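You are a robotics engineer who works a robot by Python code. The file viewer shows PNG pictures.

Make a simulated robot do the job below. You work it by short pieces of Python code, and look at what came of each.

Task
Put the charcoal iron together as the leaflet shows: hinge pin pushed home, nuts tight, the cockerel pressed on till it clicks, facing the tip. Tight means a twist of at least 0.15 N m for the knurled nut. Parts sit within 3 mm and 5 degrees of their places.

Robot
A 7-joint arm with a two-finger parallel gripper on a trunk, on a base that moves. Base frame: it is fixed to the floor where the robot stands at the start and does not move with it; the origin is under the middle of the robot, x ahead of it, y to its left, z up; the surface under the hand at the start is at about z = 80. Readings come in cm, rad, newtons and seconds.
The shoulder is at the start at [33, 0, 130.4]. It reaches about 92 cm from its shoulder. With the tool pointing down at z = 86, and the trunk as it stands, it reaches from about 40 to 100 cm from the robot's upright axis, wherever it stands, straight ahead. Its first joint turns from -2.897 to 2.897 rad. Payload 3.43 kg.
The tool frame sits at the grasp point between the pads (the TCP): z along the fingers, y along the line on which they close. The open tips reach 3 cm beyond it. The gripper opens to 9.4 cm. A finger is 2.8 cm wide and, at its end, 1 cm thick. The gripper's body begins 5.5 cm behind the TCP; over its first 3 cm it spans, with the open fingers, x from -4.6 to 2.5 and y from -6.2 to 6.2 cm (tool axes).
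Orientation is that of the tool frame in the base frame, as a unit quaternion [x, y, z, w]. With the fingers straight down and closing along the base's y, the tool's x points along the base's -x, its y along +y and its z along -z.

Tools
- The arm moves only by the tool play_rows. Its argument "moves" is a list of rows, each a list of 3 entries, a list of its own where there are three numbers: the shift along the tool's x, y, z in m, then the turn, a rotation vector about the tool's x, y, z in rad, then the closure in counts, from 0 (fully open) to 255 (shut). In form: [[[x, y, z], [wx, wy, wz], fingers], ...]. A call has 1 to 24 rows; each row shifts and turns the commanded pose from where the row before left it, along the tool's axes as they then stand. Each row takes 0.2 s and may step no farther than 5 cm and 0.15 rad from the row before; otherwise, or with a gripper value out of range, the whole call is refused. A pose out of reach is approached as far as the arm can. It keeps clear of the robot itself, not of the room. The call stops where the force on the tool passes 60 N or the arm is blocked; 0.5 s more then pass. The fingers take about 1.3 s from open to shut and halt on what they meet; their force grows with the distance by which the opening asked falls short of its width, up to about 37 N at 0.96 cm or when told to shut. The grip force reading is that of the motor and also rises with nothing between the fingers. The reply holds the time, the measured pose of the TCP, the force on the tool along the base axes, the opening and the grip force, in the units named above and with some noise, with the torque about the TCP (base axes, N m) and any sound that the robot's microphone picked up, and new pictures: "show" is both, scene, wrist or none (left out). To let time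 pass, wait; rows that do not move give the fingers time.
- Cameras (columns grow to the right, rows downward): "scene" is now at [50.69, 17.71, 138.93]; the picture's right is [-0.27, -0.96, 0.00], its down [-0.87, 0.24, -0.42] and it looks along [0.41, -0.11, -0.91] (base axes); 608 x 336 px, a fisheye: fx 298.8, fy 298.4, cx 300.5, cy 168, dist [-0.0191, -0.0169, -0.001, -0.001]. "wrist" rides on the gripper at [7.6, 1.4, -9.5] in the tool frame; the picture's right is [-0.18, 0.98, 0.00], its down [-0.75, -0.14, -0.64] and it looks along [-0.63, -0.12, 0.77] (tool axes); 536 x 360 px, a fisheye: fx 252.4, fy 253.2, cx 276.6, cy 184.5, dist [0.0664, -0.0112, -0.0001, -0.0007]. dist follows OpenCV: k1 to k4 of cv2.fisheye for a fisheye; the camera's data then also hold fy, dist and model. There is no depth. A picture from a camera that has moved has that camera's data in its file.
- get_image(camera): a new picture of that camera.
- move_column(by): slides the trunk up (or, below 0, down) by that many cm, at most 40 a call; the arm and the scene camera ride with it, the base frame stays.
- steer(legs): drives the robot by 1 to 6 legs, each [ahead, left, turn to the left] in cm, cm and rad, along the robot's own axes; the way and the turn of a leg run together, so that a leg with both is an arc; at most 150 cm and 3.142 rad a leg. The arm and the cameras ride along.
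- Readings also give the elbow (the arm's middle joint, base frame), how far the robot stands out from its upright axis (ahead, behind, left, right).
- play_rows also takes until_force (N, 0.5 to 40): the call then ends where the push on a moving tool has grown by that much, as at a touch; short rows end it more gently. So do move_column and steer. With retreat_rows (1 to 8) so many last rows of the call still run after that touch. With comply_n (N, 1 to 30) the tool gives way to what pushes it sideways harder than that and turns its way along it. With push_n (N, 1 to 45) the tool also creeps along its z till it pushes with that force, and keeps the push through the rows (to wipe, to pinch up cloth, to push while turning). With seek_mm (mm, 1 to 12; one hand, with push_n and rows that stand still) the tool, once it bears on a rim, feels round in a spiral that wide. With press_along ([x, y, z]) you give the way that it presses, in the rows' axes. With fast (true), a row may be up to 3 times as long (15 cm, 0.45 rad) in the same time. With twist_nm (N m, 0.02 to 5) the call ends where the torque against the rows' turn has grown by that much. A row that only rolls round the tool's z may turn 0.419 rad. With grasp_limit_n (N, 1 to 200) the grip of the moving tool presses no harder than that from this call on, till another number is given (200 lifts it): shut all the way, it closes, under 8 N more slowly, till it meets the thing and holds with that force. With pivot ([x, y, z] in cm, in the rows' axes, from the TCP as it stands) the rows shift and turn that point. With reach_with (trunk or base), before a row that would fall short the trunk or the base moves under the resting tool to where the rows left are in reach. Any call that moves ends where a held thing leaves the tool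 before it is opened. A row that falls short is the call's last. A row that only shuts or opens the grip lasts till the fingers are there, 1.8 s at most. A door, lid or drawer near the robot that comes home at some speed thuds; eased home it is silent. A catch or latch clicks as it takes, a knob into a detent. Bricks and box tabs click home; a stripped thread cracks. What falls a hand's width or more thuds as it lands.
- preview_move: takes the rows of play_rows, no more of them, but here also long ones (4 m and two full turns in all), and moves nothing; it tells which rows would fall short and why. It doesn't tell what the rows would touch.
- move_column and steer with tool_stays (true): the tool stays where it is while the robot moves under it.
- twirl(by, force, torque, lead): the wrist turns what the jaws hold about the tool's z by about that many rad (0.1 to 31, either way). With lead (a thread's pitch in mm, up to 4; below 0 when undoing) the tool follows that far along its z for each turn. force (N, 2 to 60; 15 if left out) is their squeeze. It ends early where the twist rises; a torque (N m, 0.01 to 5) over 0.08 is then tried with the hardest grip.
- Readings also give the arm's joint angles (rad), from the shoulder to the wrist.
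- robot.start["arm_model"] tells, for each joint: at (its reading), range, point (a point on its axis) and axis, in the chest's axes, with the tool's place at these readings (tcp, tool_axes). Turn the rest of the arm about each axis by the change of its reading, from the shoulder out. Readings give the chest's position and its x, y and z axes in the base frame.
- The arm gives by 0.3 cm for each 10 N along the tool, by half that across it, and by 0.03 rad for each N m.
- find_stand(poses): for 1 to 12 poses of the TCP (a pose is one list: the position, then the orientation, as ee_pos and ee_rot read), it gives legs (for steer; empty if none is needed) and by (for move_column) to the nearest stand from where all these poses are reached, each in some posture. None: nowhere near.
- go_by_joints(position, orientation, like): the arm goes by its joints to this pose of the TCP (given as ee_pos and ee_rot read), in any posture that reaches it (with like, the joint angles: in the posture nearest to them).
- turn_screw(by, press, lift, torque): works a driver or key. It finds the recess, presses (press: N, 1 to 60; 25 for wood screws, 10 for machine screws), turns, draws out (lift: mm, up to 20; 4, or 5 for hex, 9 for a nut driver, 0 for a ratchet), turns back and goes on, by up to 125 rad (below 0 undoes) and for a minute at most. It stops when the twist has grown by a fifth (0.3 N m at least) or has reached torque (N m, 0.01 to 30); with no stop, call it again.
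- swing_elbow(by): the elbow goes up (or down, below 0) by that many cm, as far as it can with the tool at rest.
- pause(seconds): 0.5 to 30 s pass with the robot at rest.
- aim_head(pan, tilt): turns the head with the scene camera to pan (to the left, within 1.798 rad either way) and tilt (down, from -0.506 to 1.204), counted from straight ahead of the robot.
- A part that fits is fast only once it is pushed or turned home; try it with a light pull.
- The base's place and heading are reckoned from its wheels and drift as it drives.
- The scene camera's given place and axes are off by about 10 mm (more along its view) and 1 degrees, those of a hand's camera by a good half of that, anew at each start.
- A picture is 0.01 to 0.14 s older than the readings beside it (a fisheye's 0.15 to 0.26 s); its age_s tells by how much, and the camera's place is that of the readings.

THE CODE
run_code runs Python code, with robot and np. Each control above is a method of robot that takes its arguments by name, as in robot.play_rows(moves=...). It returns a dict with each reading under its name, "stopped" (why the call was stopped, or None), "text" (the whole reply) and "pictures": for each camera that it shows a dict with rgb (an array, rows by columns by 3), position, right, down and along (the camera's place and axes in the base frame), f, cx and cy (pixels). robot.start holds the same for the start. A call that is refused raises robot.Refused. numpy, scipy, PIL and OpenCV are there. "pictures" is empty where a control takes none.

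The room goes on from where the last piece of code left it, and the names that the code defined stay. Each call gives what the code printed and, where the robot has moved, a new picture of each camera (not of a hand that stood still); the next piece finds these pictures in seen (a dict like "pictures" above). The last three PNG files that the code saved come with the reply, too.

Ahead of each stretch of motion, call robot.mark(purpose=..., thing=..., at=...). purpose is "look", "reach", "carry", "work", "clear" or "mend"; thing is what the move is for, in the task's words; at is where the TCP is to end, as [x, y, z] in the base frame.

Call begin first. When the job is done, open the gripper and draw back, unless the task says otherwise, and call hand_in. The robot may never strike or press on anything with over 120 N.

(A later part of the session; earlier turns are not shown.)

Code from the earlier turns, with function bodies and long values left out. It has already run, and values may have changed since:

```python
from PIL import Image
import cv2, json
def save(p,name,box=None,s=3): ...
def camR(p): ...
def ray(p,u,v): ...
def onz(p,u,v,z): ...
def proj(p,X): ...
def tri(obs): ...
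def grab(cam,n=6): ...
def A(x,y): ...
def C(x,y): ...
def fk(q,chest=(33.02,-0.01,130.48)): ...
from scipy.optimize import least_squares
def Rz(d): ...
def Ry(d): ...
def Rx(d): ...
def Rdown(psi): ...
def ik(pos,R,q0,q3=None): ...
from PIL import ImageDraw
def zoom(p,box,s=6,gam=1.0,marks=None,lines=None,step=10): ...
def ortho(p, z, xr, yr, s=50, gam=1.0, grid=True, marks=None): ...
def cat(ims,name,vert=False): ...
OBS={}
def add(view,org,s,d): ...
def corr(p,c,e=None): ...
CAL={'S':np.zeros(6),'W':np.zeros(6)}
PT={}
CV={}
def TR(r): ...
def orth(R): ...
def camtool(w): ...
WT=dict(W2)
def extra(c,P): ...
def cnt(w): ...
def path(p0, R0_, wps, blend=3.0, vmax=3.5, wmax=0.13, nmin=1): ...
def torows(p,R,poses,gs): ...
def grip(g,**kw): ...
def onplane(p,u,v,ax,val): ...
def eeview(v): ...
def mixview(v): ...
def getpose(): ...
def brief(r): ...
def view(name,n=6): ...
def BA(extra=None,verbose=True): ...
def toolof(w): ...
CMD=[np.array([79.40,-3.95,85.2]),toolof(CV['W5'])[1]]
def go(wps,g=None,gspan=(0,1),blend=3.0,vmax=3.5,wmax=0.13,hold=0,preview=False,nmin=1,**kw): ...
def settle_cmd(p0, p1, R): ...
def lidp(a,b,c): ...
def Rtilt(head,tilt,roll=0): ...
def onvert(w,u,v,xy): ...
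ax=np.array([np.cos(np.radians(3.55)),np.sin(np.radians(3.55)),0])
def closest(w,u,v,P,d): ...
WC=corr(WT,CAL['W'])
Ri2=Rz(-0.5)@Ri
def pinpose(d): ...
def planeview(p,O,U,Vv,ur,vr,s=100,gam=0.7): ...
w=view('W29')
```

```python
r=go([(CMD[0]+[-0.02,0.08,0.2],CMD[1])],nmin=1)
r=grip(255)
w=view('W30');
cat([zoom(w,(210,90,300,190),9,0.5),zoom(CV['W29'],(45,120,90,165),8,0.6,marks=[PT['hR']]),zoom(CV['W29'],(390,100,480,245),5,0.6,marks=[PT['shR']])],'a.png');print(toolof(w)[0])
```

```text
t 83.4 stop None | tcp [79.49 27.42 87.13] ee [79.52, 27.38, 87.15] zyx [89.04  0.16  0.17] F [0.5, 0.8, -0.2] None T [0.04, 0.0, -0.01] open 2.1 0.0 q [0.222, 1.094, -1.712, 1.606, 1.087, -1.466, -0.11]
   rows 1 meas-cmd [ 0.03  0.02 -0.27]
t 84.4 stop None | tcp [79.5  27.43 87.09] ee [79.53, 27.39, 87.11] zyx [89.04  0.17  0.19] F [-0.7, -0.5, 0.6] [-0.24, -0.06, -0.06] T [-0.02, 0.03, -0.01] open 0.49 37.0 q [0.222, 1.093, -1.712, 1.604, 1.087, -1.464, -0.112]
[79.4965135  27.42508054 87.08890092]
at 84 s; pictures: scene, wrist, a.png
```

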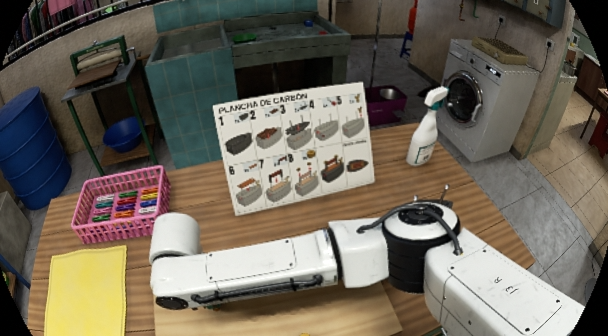

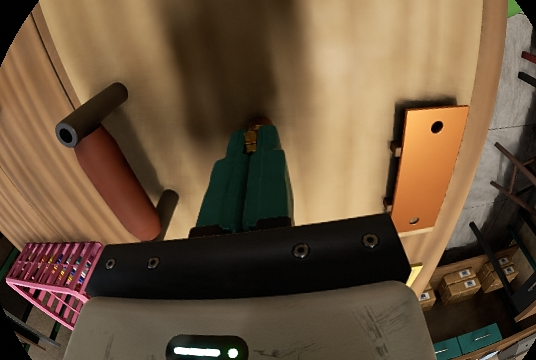

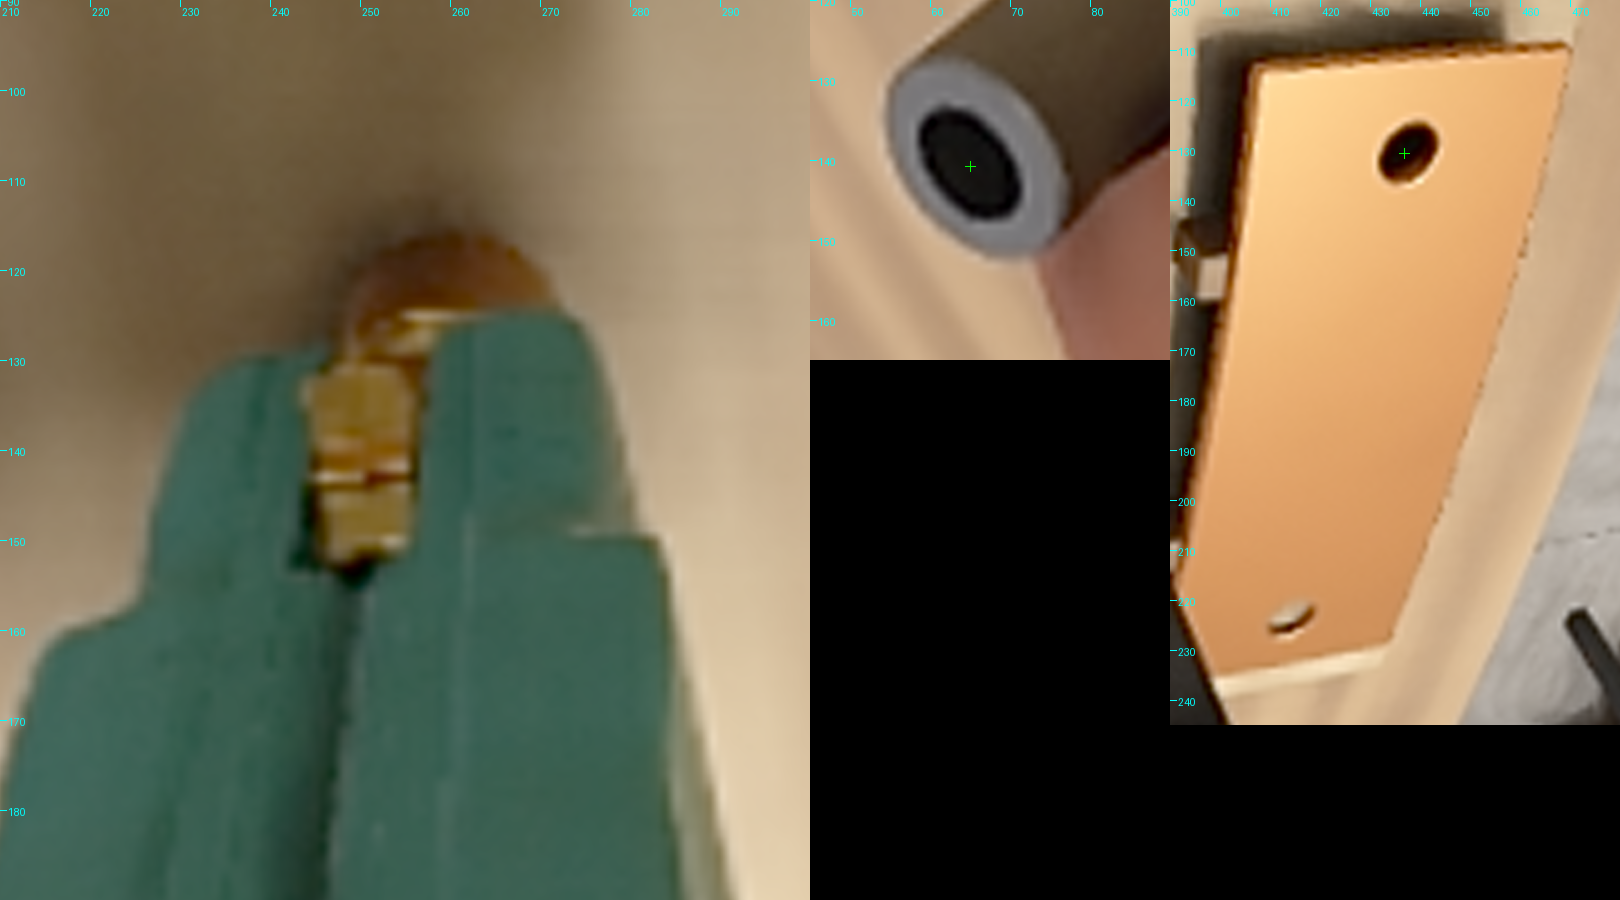

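```python
add('W29',(45-810/8,120),8,{'hR':(970,163)});add('W29',(390-1170/5,100),5,{'shR':(1408,153),'shL':(1292,618)})
e=[onplane(WC,210+u/9,90+v/9,2,6.05) for u,v in[(455,231),(400,243),(520,256),(552,298),(362,275)]];print(np.round(e,2))
CMD[0]=CMD[0]+[0,0,-0.2]
robot.mark(purpose='carry',thing='cockerel',at=[85.65,-34.6,97.5])
r=go([([79.5,27,95],Rdown(89.1)),([79.5,12,99],Rdown(90)),([80,-31,100.5],Rdown(92.4)),([85.65,-34.6,100],Rdown(92.6)),([85.65,-34.6,97.5],Rdown(92.6))],vmax=4.2,hold=2)
w=view('W31');zoom(w,(190,40,360,230),7,0.5,marks=[PT['postt'],PT['board_nr']]).save('a.png')
s=view('S31');zoom(s,(420,165,480,225),16,0.6).save('b.png')
```

```text
[[ 0.67  0.14  6.05]
 [ 0.66 -0.3   6.05]
 [ 0.37  0.59  6.05]
 [-0.03  0.76  6.05]
 [ 0.45 -0.65  6.05]]
t 88.9 stop None | tcp [ 85.74 -34.91  97.77] ee [85.69, -34.86, 97.8] zyx [92.48  0.18  0.05] F [0.0, -0.2, -0.9] [0.16, 0.32, -0.71] T [-0.01, -0.02, 0.03] open 0.49 36.9 q [1.136, 1.356, -1.625, 1.318, 1.372, -1.468, -1.415]
   rows 22 meas-cmd [ 0.09 -0.31  0.27]
at 89 s; pictures: scene, wrist, a.png, b.png
```

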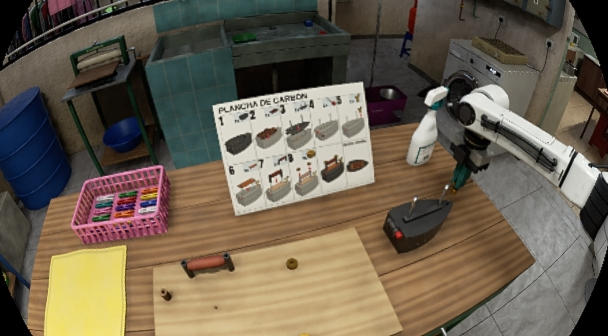

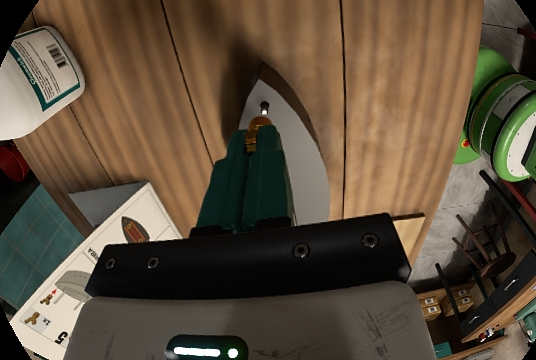

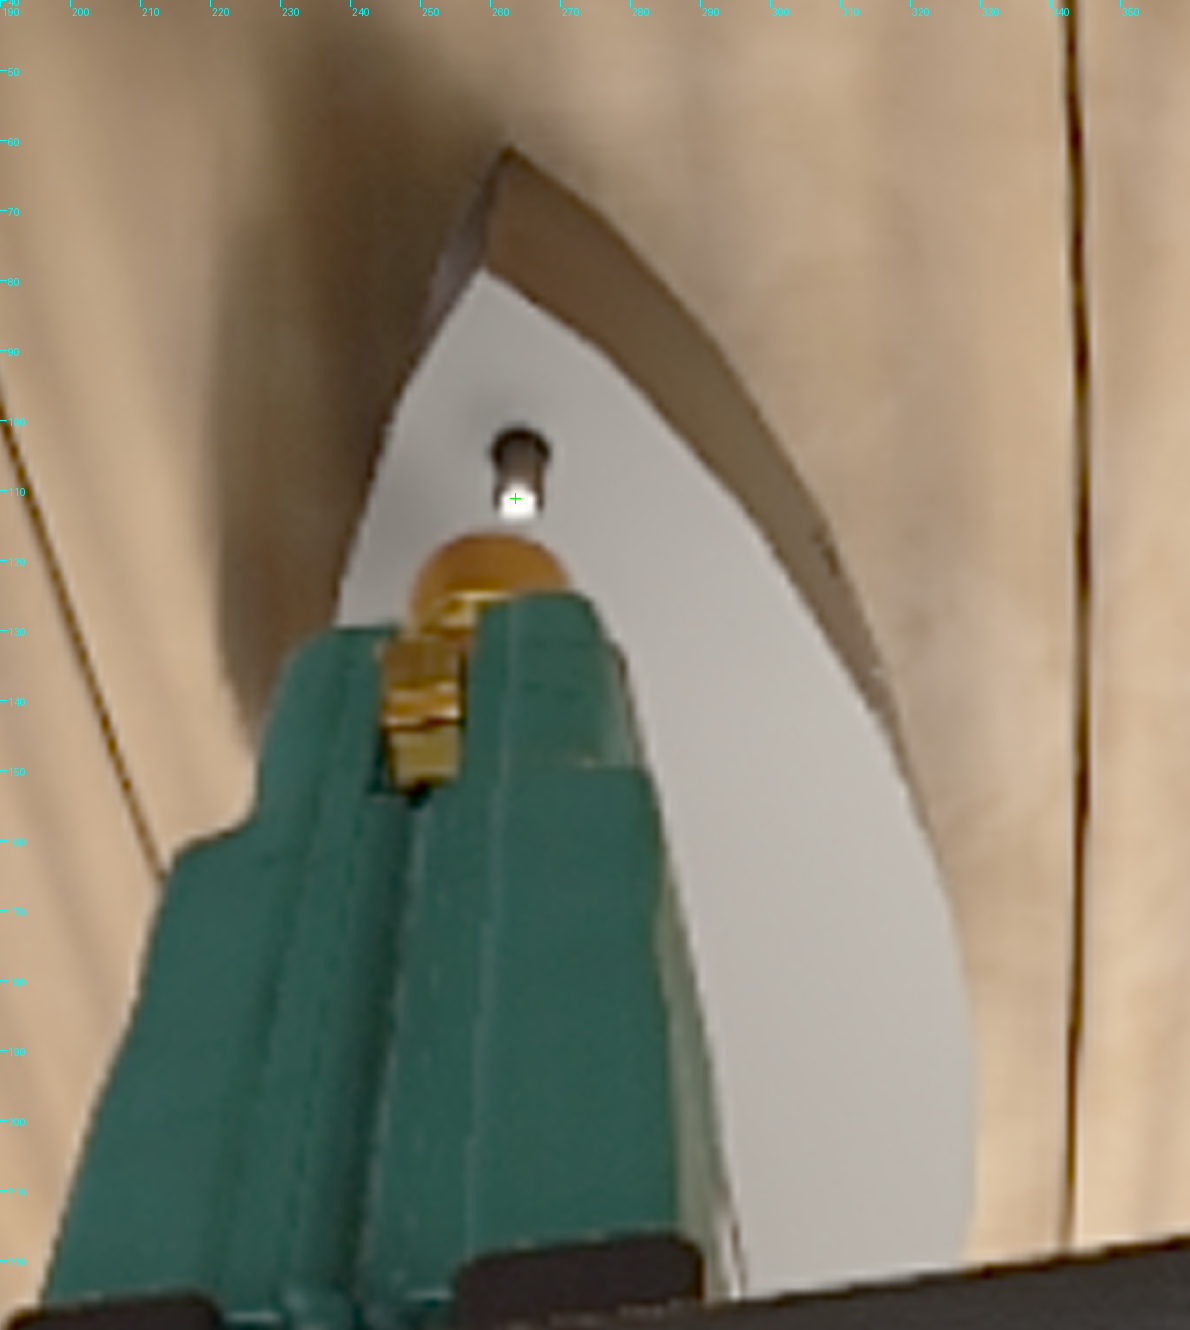

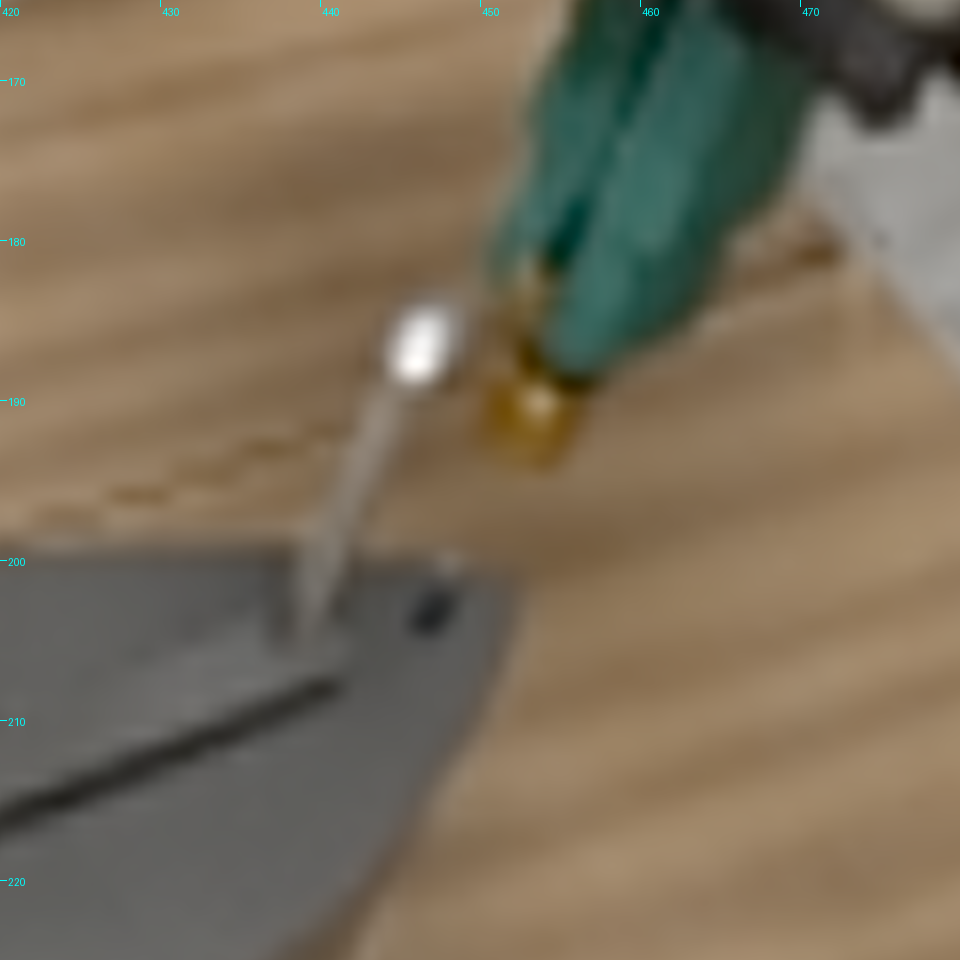

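```python
def fitcirc(P,r=None):
    P=np.array(P)[:,:2]
    s=least_squares(lambda x:np.r_[np.linalg.norm(P-x[:2],axis=1)-x[2],0 if r is None else 3*(x[2]-r)],np.r_[P.mean(0)-[.3,0],r or 1]);return s.x
e=[onplane(WC,190+u/7,40+v/7,2,6.05) for u,v in[(490,533),(450,540),(530,542),(558,565),(569,588),(422,566)]];c=fitcirc(e,0.8);print(c)
sockT=np.array([c[0],c[1],6.05])
w=CV['W31'];p,R=toolof(w);post=onz(w,190+516/7,40+502/7,88.62);hole=onz(w,190+520/7,40+452/7,87.35);tip=onz(w,190+484/7,40+268/7,87.35);tipb=onz(w,190+507/7,40+144/7,80.1)
print(post,hole,tip,tipb,p+R@sockT)
d=post-(p+R@sockT);d[2]+=0.35
r=go([(CMD[0]+[d[0],d[1],-1],CMD[1]),(CMD[0]+d,CMD[1])],vmax=1.0,blend=0.3,hold=1)
w=view('W32');p,R=toolof(w);print(p+R@sockT);zoom(w,(220,60,300,150),12,0.5,marks=[post,hole,tip,tipb]).save('a.png')
s=view('S32');zoom(s,(420,165,480,225),16,0.6,marks=[post,p+R@sockT]).save('b.png')
```

```text
[-0.12277169 -0.06768766  0.80135897]
[ 85.69341855 -34.55867499  88.62      ] [ 85.67095942 -34.67436531  87.35      ] [ 85.69714327 -37.03809153  87.35      ] [ 85.75266195 -36.94794404  80.1       ] [ 85.79344519 -34.80226258  91.71557842]
t 90.2 stop None | tcp [ 85.55 -34.37  94.88] ee [85.49, -34.43, 94.84] zyx [92.4   0.18  0.06] F [0.0, -0.4, -0.1] None T [0.01, 0.02, 0.01] open 0.49 36.7 q [1.126, 1.311, -1.642, 1.297, 1.335, -1.435, -1.415]
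   rows 6 meas-cmd [ 0.   -0.01  0.13]
[ 85.61159681 -34.26505817  88.83204828]
at 90 s; pictures: scene, wrist, a.png, b.png
```

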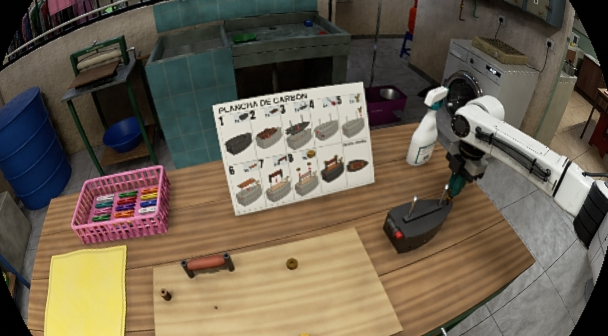

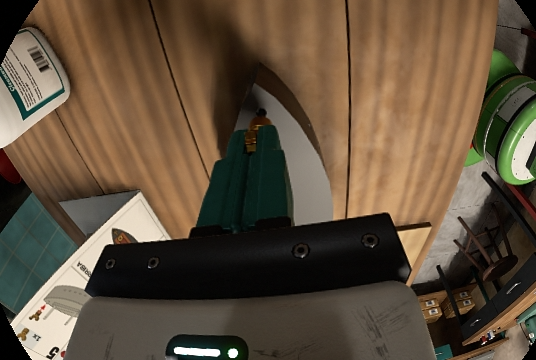

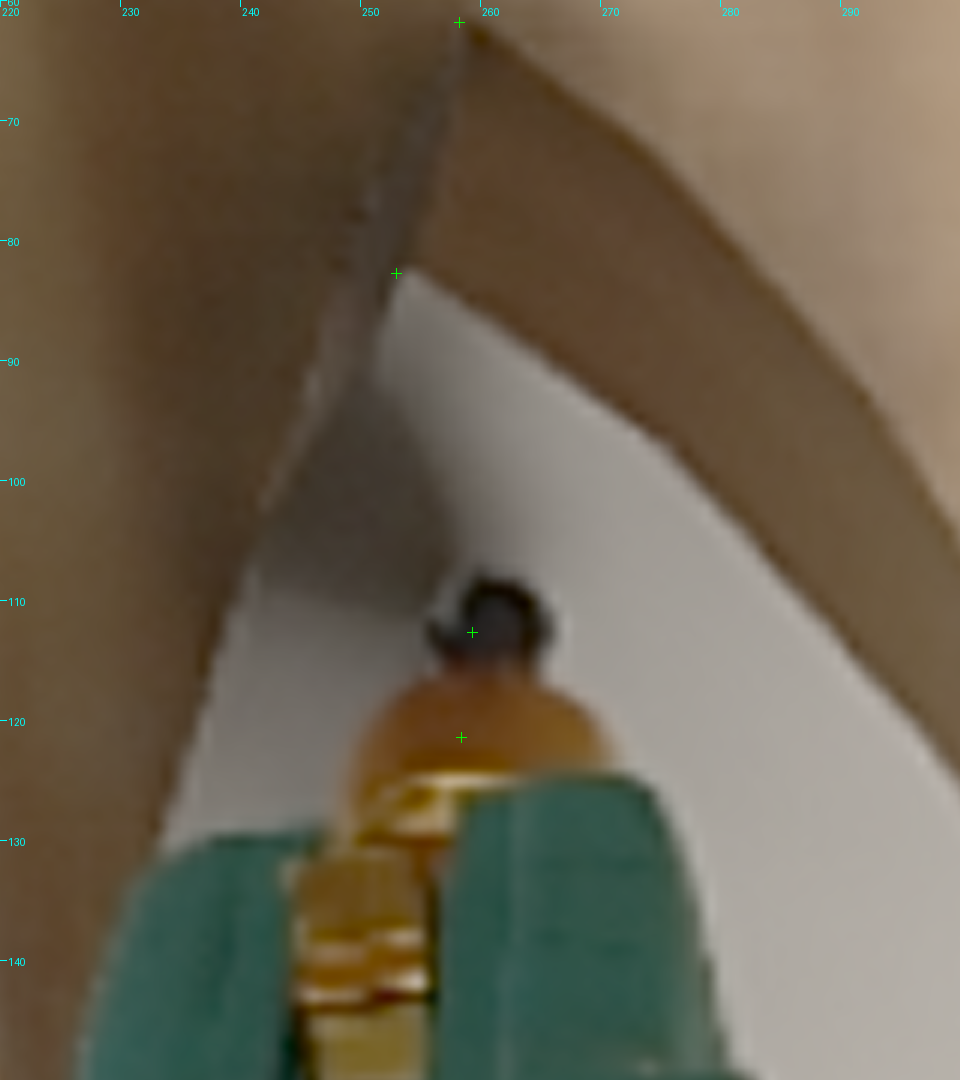

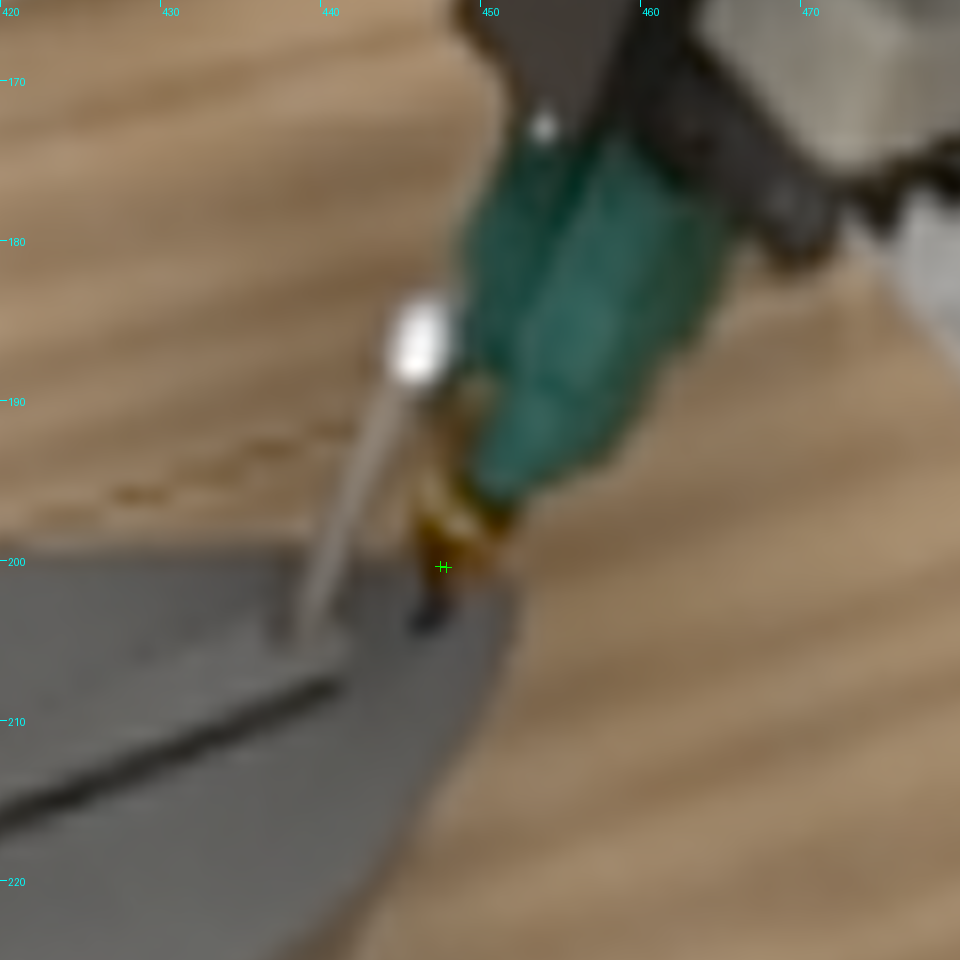

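```python
w=CV['W32'];p,R=toolof(w);h2=onz(w,260.8,112.3,87.35);t2=onz(w,220+409/12,60+263/12,87.35);print(h2-hole,t2-tip)
post2=post+((h2-hole)+(t2-tip))/2+[0,-0.02,0];d=post2-(p+R@sockT);print(d)
p0=CMD[0]+[d[0],d[1],0];p1=p0+[0,0,-1.9]
robot.mark(purpose='work',thing='cockerel',at=[float(a) for a in p1+[0,0,.4]])
r=go([(p0,CMD[1])],nmin=2)
w=view('W33');p,R=toolof(w);print(p+R@sockT);zoom(w,(220,60,300,150),12,0.5,marks=[np.r_[(p+R@sockT)[:2],87.35]]).save('a.png')
```

```text
[-0.11272403 -0.01566106  0.        ] [-0.08347879 -0.05300102  0.        ]
[-0.01627966 -0.34794787 -0.21204828]
t 90.9 stop None | tcp [ 85.47 -34.65  94.93] ee [85.54, -34.58, 94.95] zyx [92.33  0.17  0.01] F [-0.4, 0.4, -0.7] None T [-0.01, 0.01, 0.01] open 0.49 37.6 q [1.129, 1.312, -1.641, 1.293, 1.337, -1.436, -1.424]
   rows 2 meas-cmd [-0.06  0.06  0.18]
[ 85.53408917 -34.53947582  88.88022321]
at 91 s; pictures: scene, wrist, a.png
```

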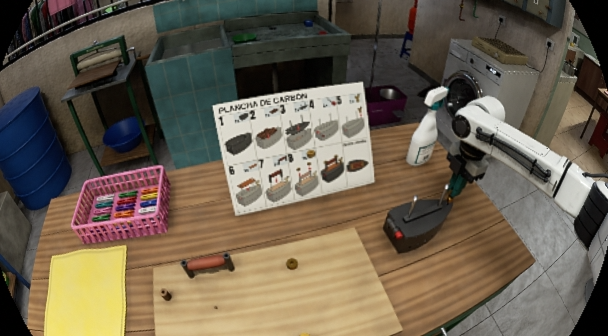

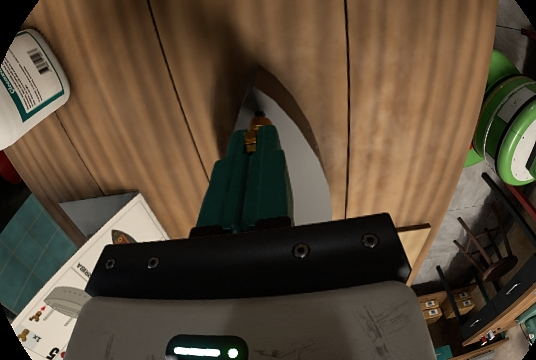

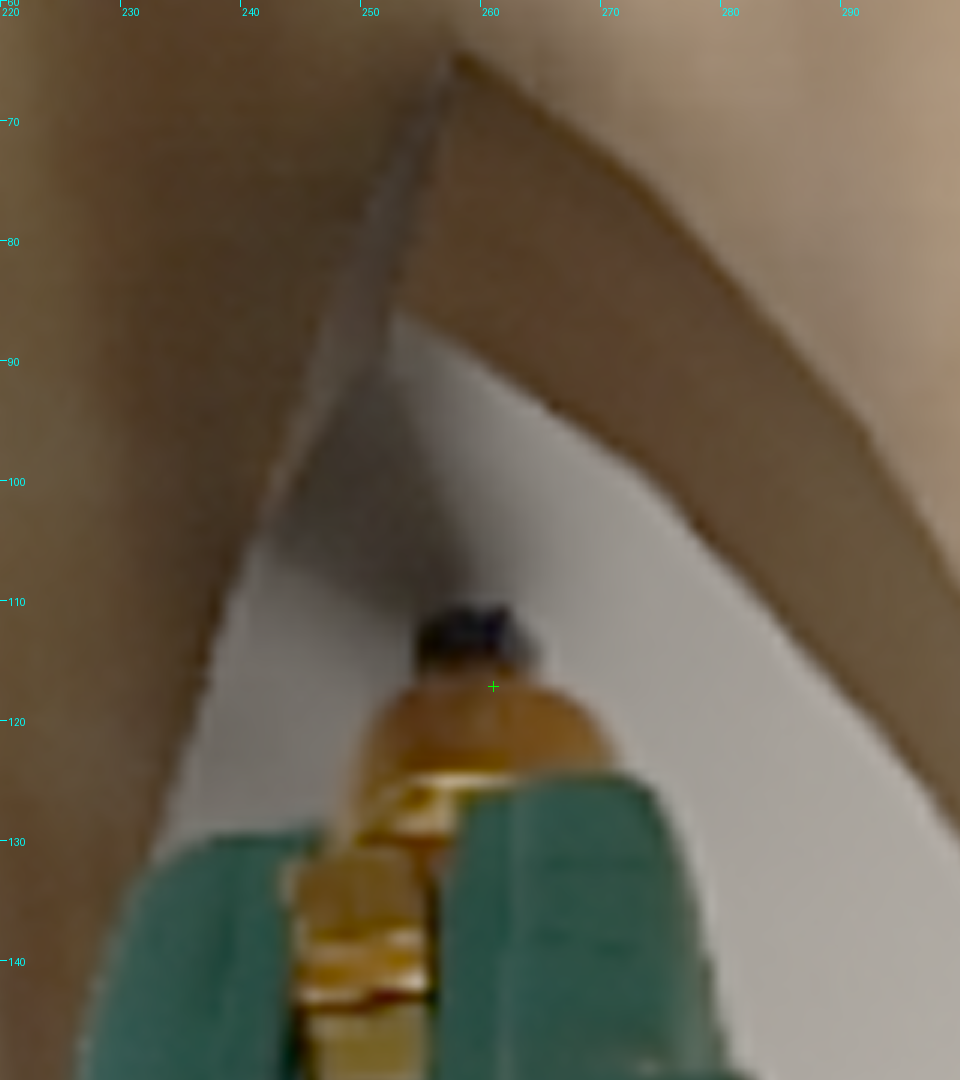

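```python
p0=CMD[0]+[0.07,-0.05,-0.1];p1=p0+[0,0,-1.8];Rc_=CMD[1]
r=go([(p0,Rc_),(p1,Rc_)],vmax=0.2,blend=0.01,until_force=8)
if r['stopped']: settle_cmd(p0,p1,Rc_)
w=view('W34');p,R=toolof(w);print(p+R@sockT);zoom(w,(220,70,300,160),12,0.5).save('a.png')
s=view('S34');zoom(s,(420,165,480,225),16,0.6).save('b.png')
```

```text
t 93.9 stop stopped in row 12: the force on the tool changed by as much as was asked; the commanded pose now lies on the row's line, as far along as the tool got | tcp [ 85.52 -34.7   93.33] ee [85.47, -34.71, 93.39] zyx [92.37  0.16  0.06] F [0.5, 2.2, -1.6] None T [0.0, 0.04, -0.03] open 0.49 37.0 q [1.117, 1.297, -1.663, 1.262, 1.332, -1.403, -1.435]
   >> heard: snap
   >> stopped in row 12: the force on the tool changed by as much as was asked; the commanded pose now lies on the row's line, as far along as the tool got
[ 85.57496386 -34.59153391  87.28415466]
at 94 s; pictures: scene, wrist, a.png, b.png
```

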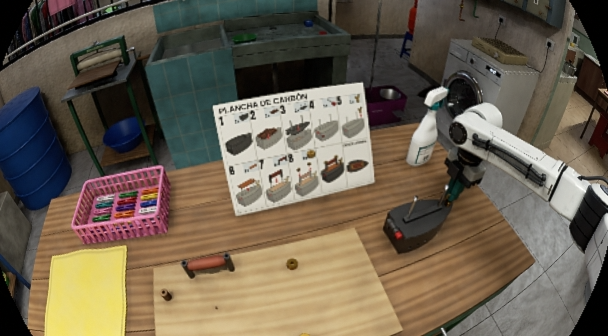

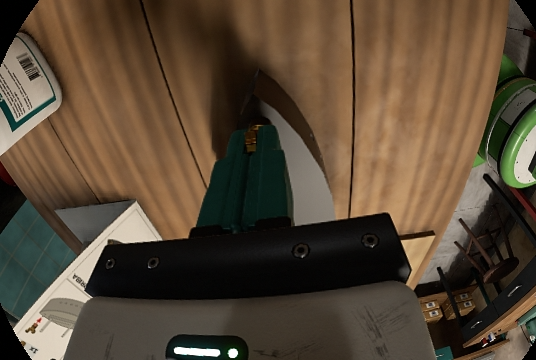

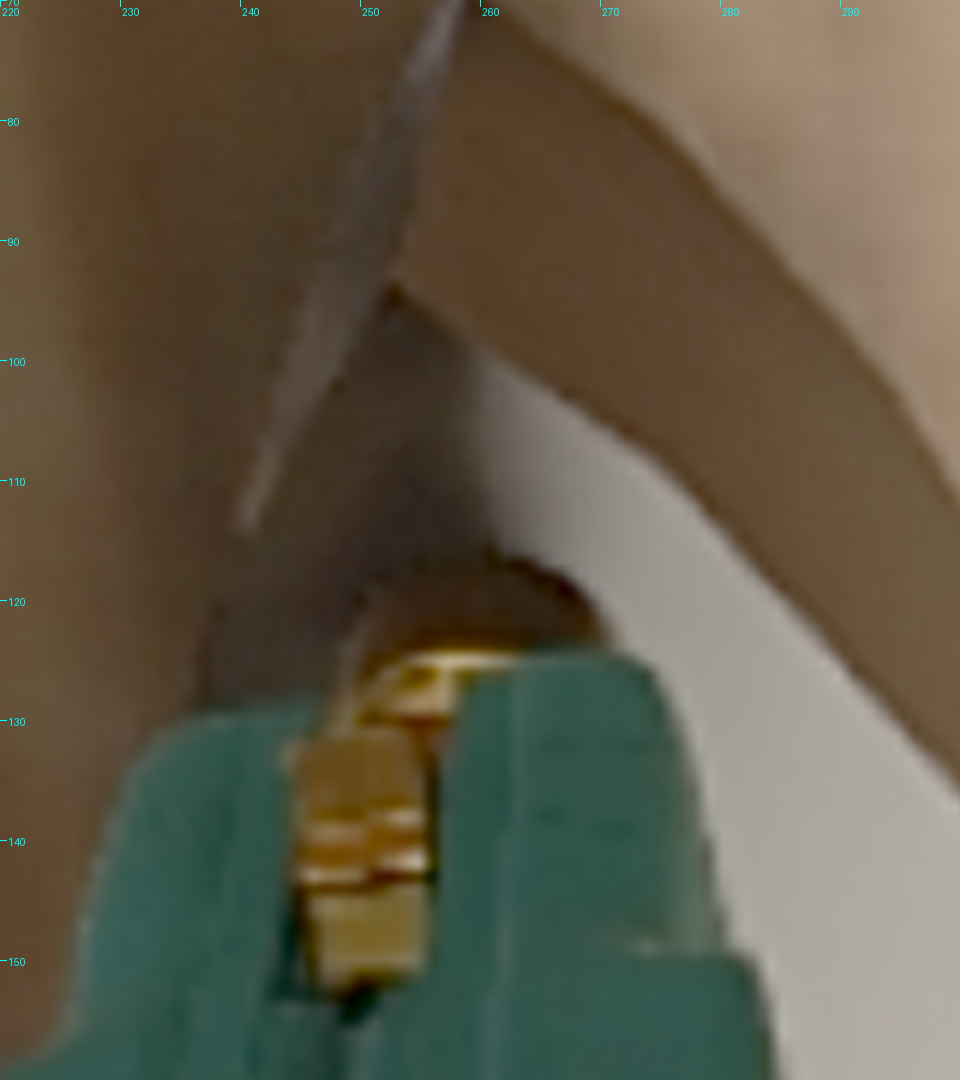

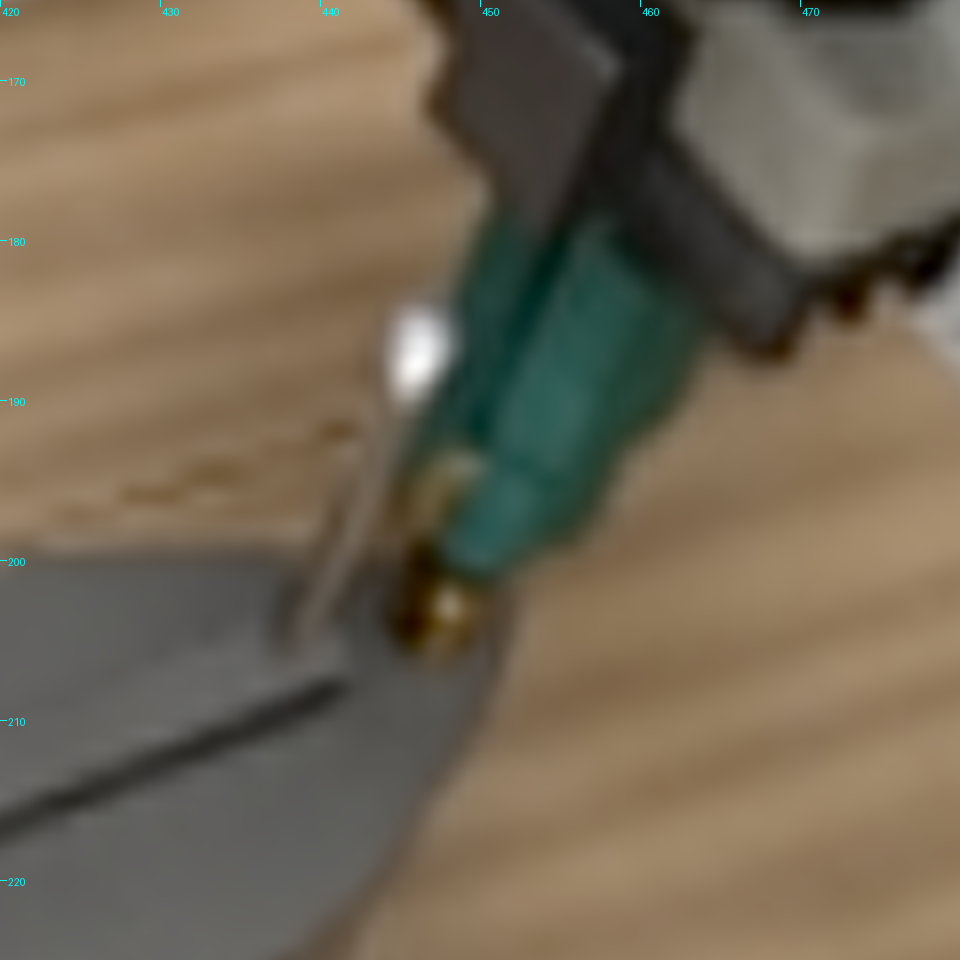

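```python
p0=CMD[0].copy();p1=p0+[0,0.03,0.12]
r=go([(p1,Rc_)],nmin=2,hold=3)
```

```text
t 94.9 stop None | tcp [ 85.52 -34.7   93.33] ee [85.47, -34.71, 93.39] zyx [92.37  0.17  0.05] F [0.4, 3.0, -2.5] [0.75, 2.68, -3.02] T [0.09, -0.05, -0.03] open 0.49 36.8 q [1.117, 1.295, -1.663, 1.262, 1.332, -1.403, -1.435]
   rows 5 meas-cmd [-0.09  0.02 -0.12]
at 95 s; pictures: scene, wrist
```

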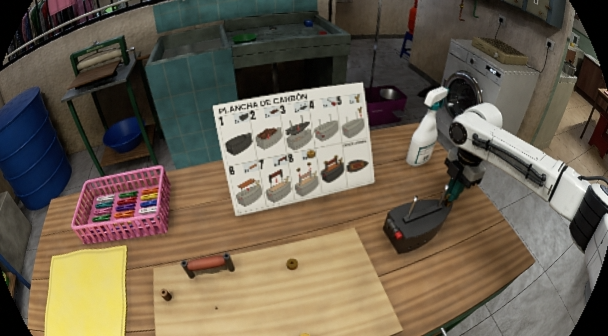

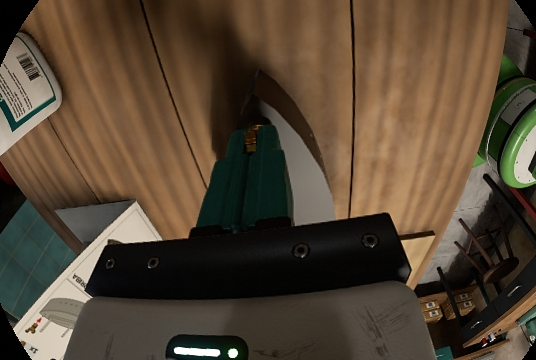

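```python
robot.mark(purpose='clear',thing='cockerel',at=[84.5,-26,102.5])
r=grip(cnt(3.0))
r=go([(CMD[0]+[0,0,8.5],CMD[1]),([84.5,-26,102.5],Rdown(92.5))],g=cnt(7.5),gspan=(0.3,1),blend=2,hold=2)
w=view('W35');zoom(w,(190,0,460,200),5.5,0.6,marks=[PT['board_nr'],PT['board_fr']]).save('a.png')
s=view('S35');zoom(s,(375,170,465,260),11,0.6).save('b.png')
BA(extra,['sh','h']);WC=corr(WT,CAL['W'])
```

```text
t 96.3 stop None | tcp [ 85.55 -34.71  93.3 ] ee [85.5, -34.72, 93.35] zyx [92.36  0.19  0.07] F [0.3, 0.1, 0.4] [-0.12, 0.68, -0.07] T [0.0, 0.02, 0.02] open 3.0 0.1 q [1.115, 1.295, -1.663, 1.258, 1.33, -1.403, -1.435]
t 98.2 stop None | tcp [ 84.32 -26.02 102.6 ] ee [84.3, -26.08, 102.6] zyx [92.33  0.16 -0.01] F [-1.2, 1.4, -0.4] [-0.29, 0.22, -0.36] T [0.01, -0.04, -0.03] open 7.53 0.1 q [1.176, 1.393, -1.597, 1.658, 1.389, -1.562, -1.127]
   rows 9 meas-cmd [-0.18 -0.02  0.1 ]
hR [88.79 22.24 87.33] [0.06 0.05 0.07] err (0.5, 'W2')
hL [89.15 32.2  87.34] [0.07 0.05 0.07] err (0.1, 'W28')
shR [66.98 28.87 82.63] [0.06 0.07 0.09] err (0.2, 'W11')
shL [67.27 38.84 82.66] [0.07 0.11 0.11] err (0.3, 'S0')
holdtop [84.32 38.86 84.13] [0.08 0.07 0.08] err (0.2, 'W21')
holdbot [84.55 39.   81.02] [0.15 0.1  0.14] err (0.3, 'S0')
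S [ 0.893 -0.517 -1.128  0.008 -0.004  0.005] 
W [ 1.0633  0.1333 -0.6898 -0.0032  0.0036  0.0061] [0.031 0.037 0.059 0.001 0.001 0.001] cost 84.6 311
at 98 s; pictures: scene, wrist, a.png, b.png
```

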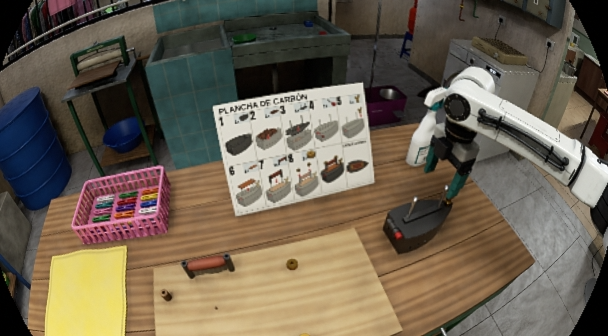

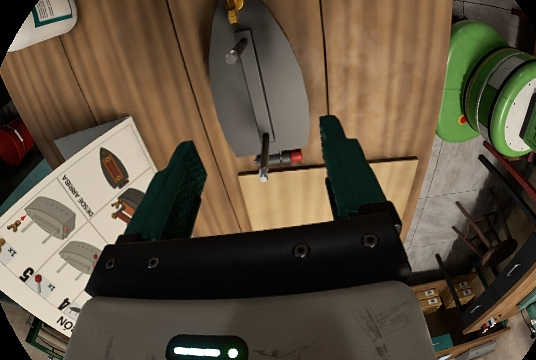

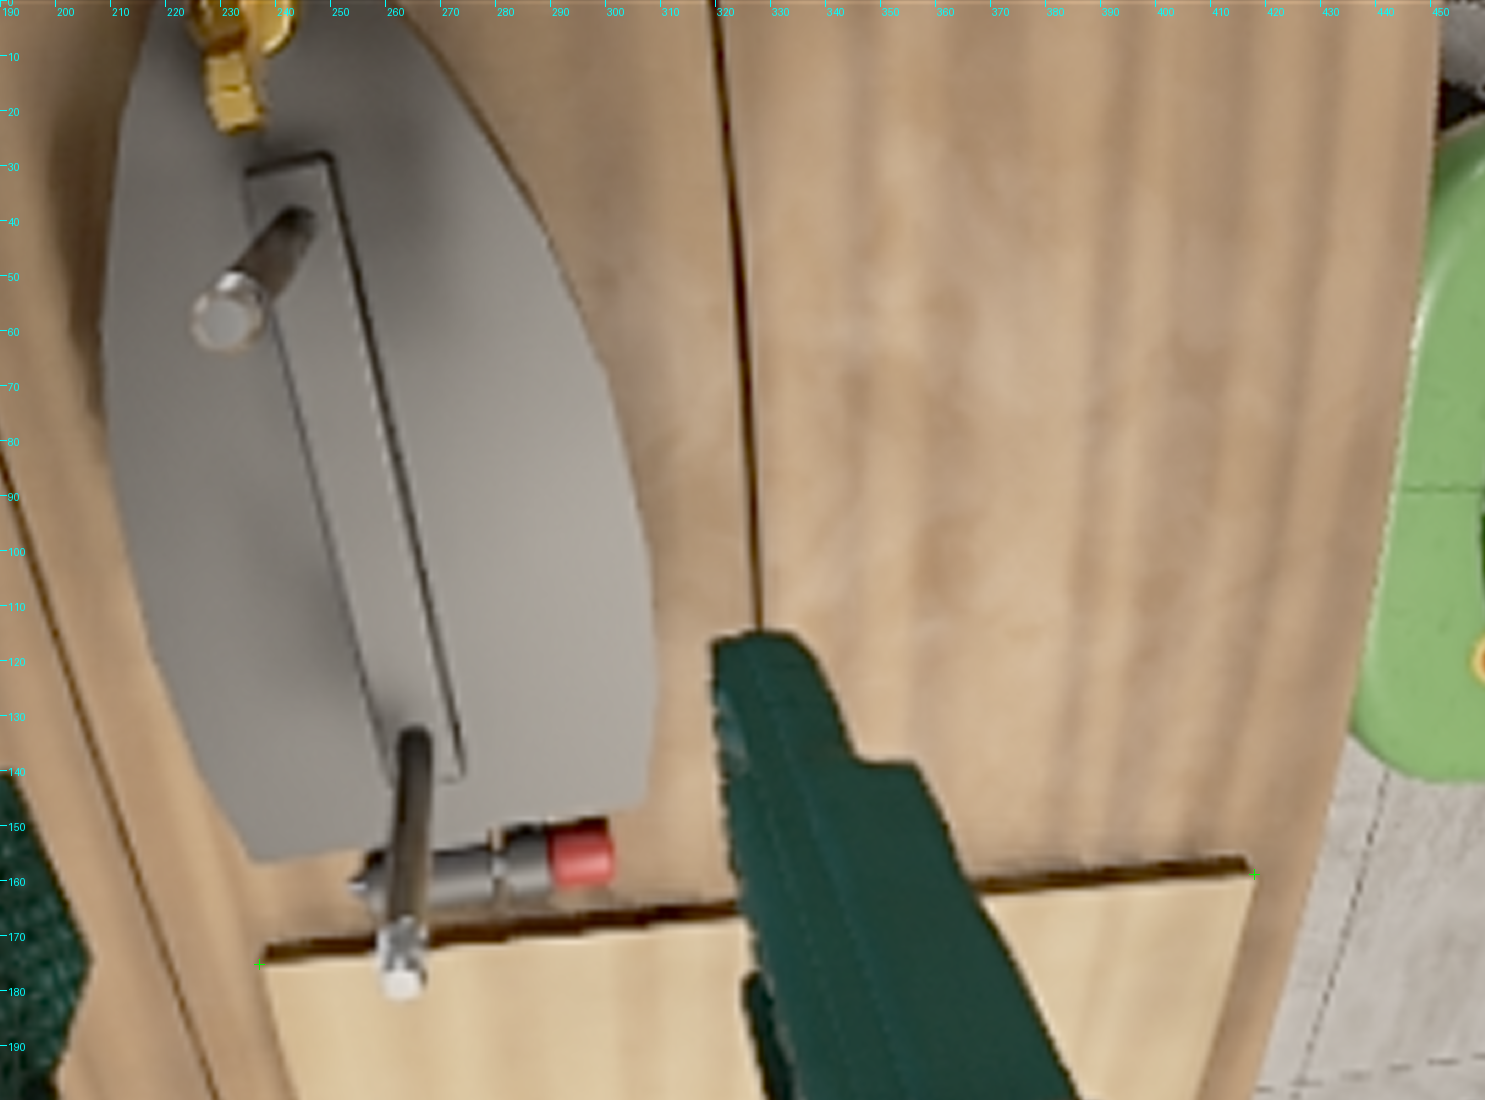

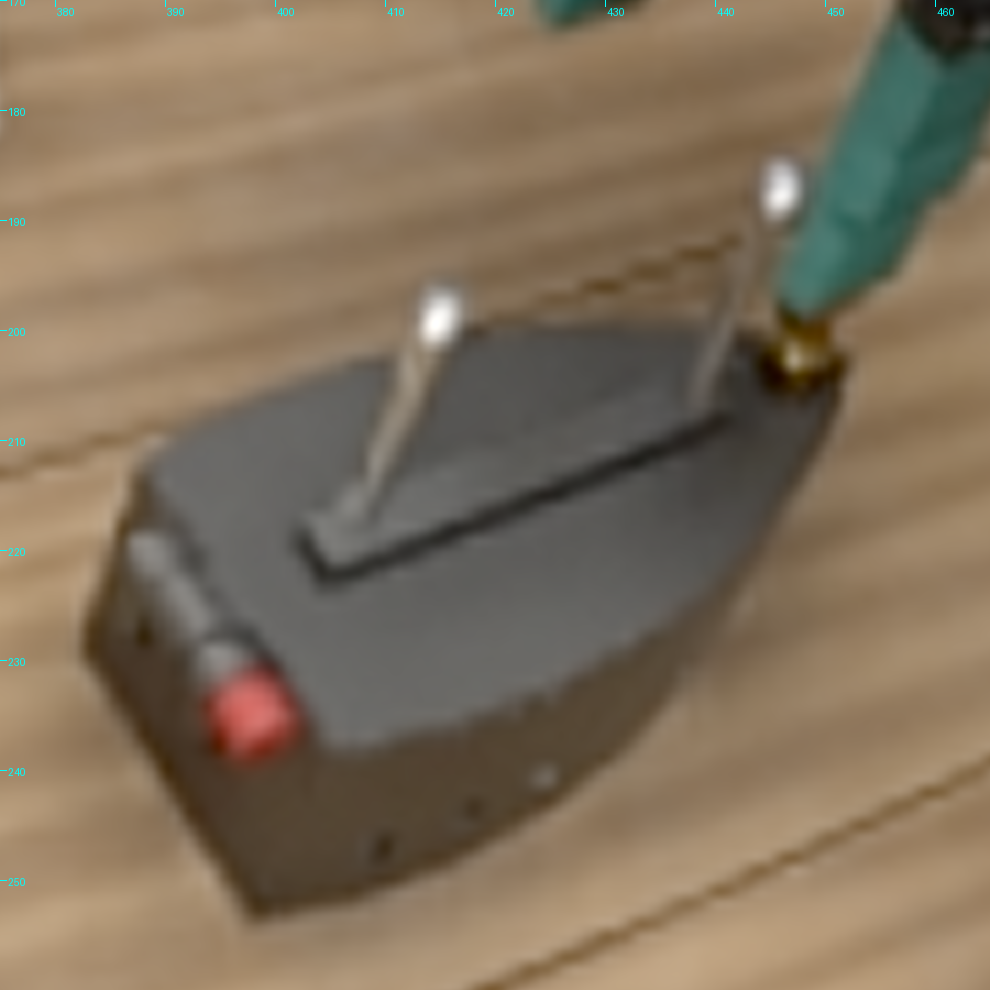

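```python
add('W35',(190,0),5.5,{'TF':(225,319),'TR':(401,983),'board_nr':(1252,872),'board_fr':(260,964),'MN':(645,802),'MF':(254,865)})
add('S35',(375,170),11,{'TF':(784,164),'TR':(443,292)})
print(onz(CV['W35'],*OBS['TF']['W35'],96.05),onz(CV['W35'],*OBS['TR']['W35'],96.05))
ortho(CV['W28'],82.65,(63,71),(26,42),70,0.8).save('b.png')
sh=(PT['shR']+PT['shL'])/2+[-0.01,-0.3,0]
robot.mark(purpose='reach',thing='heat shield',at=[float(sh[0]),float(sh[1]),84.8])
r=go([([70,20,99],Rdown(89.5)),([sh[0],sh[1],93],Rdown(88.4)),([sh[0],sh[1],87.5],Rdown(88.4))],vmax=4.2,hold=2)
w=view('W36');zoom(w,(170,0,360,240),6,0.7,marks=[PT['shR'],PT['shL']]).save('a.png')
```

```text
[ 85.42988944 -30.88643823  96.05      ] [ 85.12580215 -20.81428985  96.05      ]
t 102.6 stop None | tcp [66.92 33.66 87.53] ee [66.96, 33.69, 87.52] zyx [88.4   0.25 -0.03] F [0.1, 0.4, 0.2] [0.54, 0.14, 0.19] T [0.02, 0.0, -0.01] open 7.53 0.1 q [0.129, 1.021, -1.77, 1.852, 0.991, -1.557, 0.239]
   rows 21 meas-cmd [-0.2   0.11  0.03]
at 103 s; pictures: scene, wrist, b.png, a.png
```

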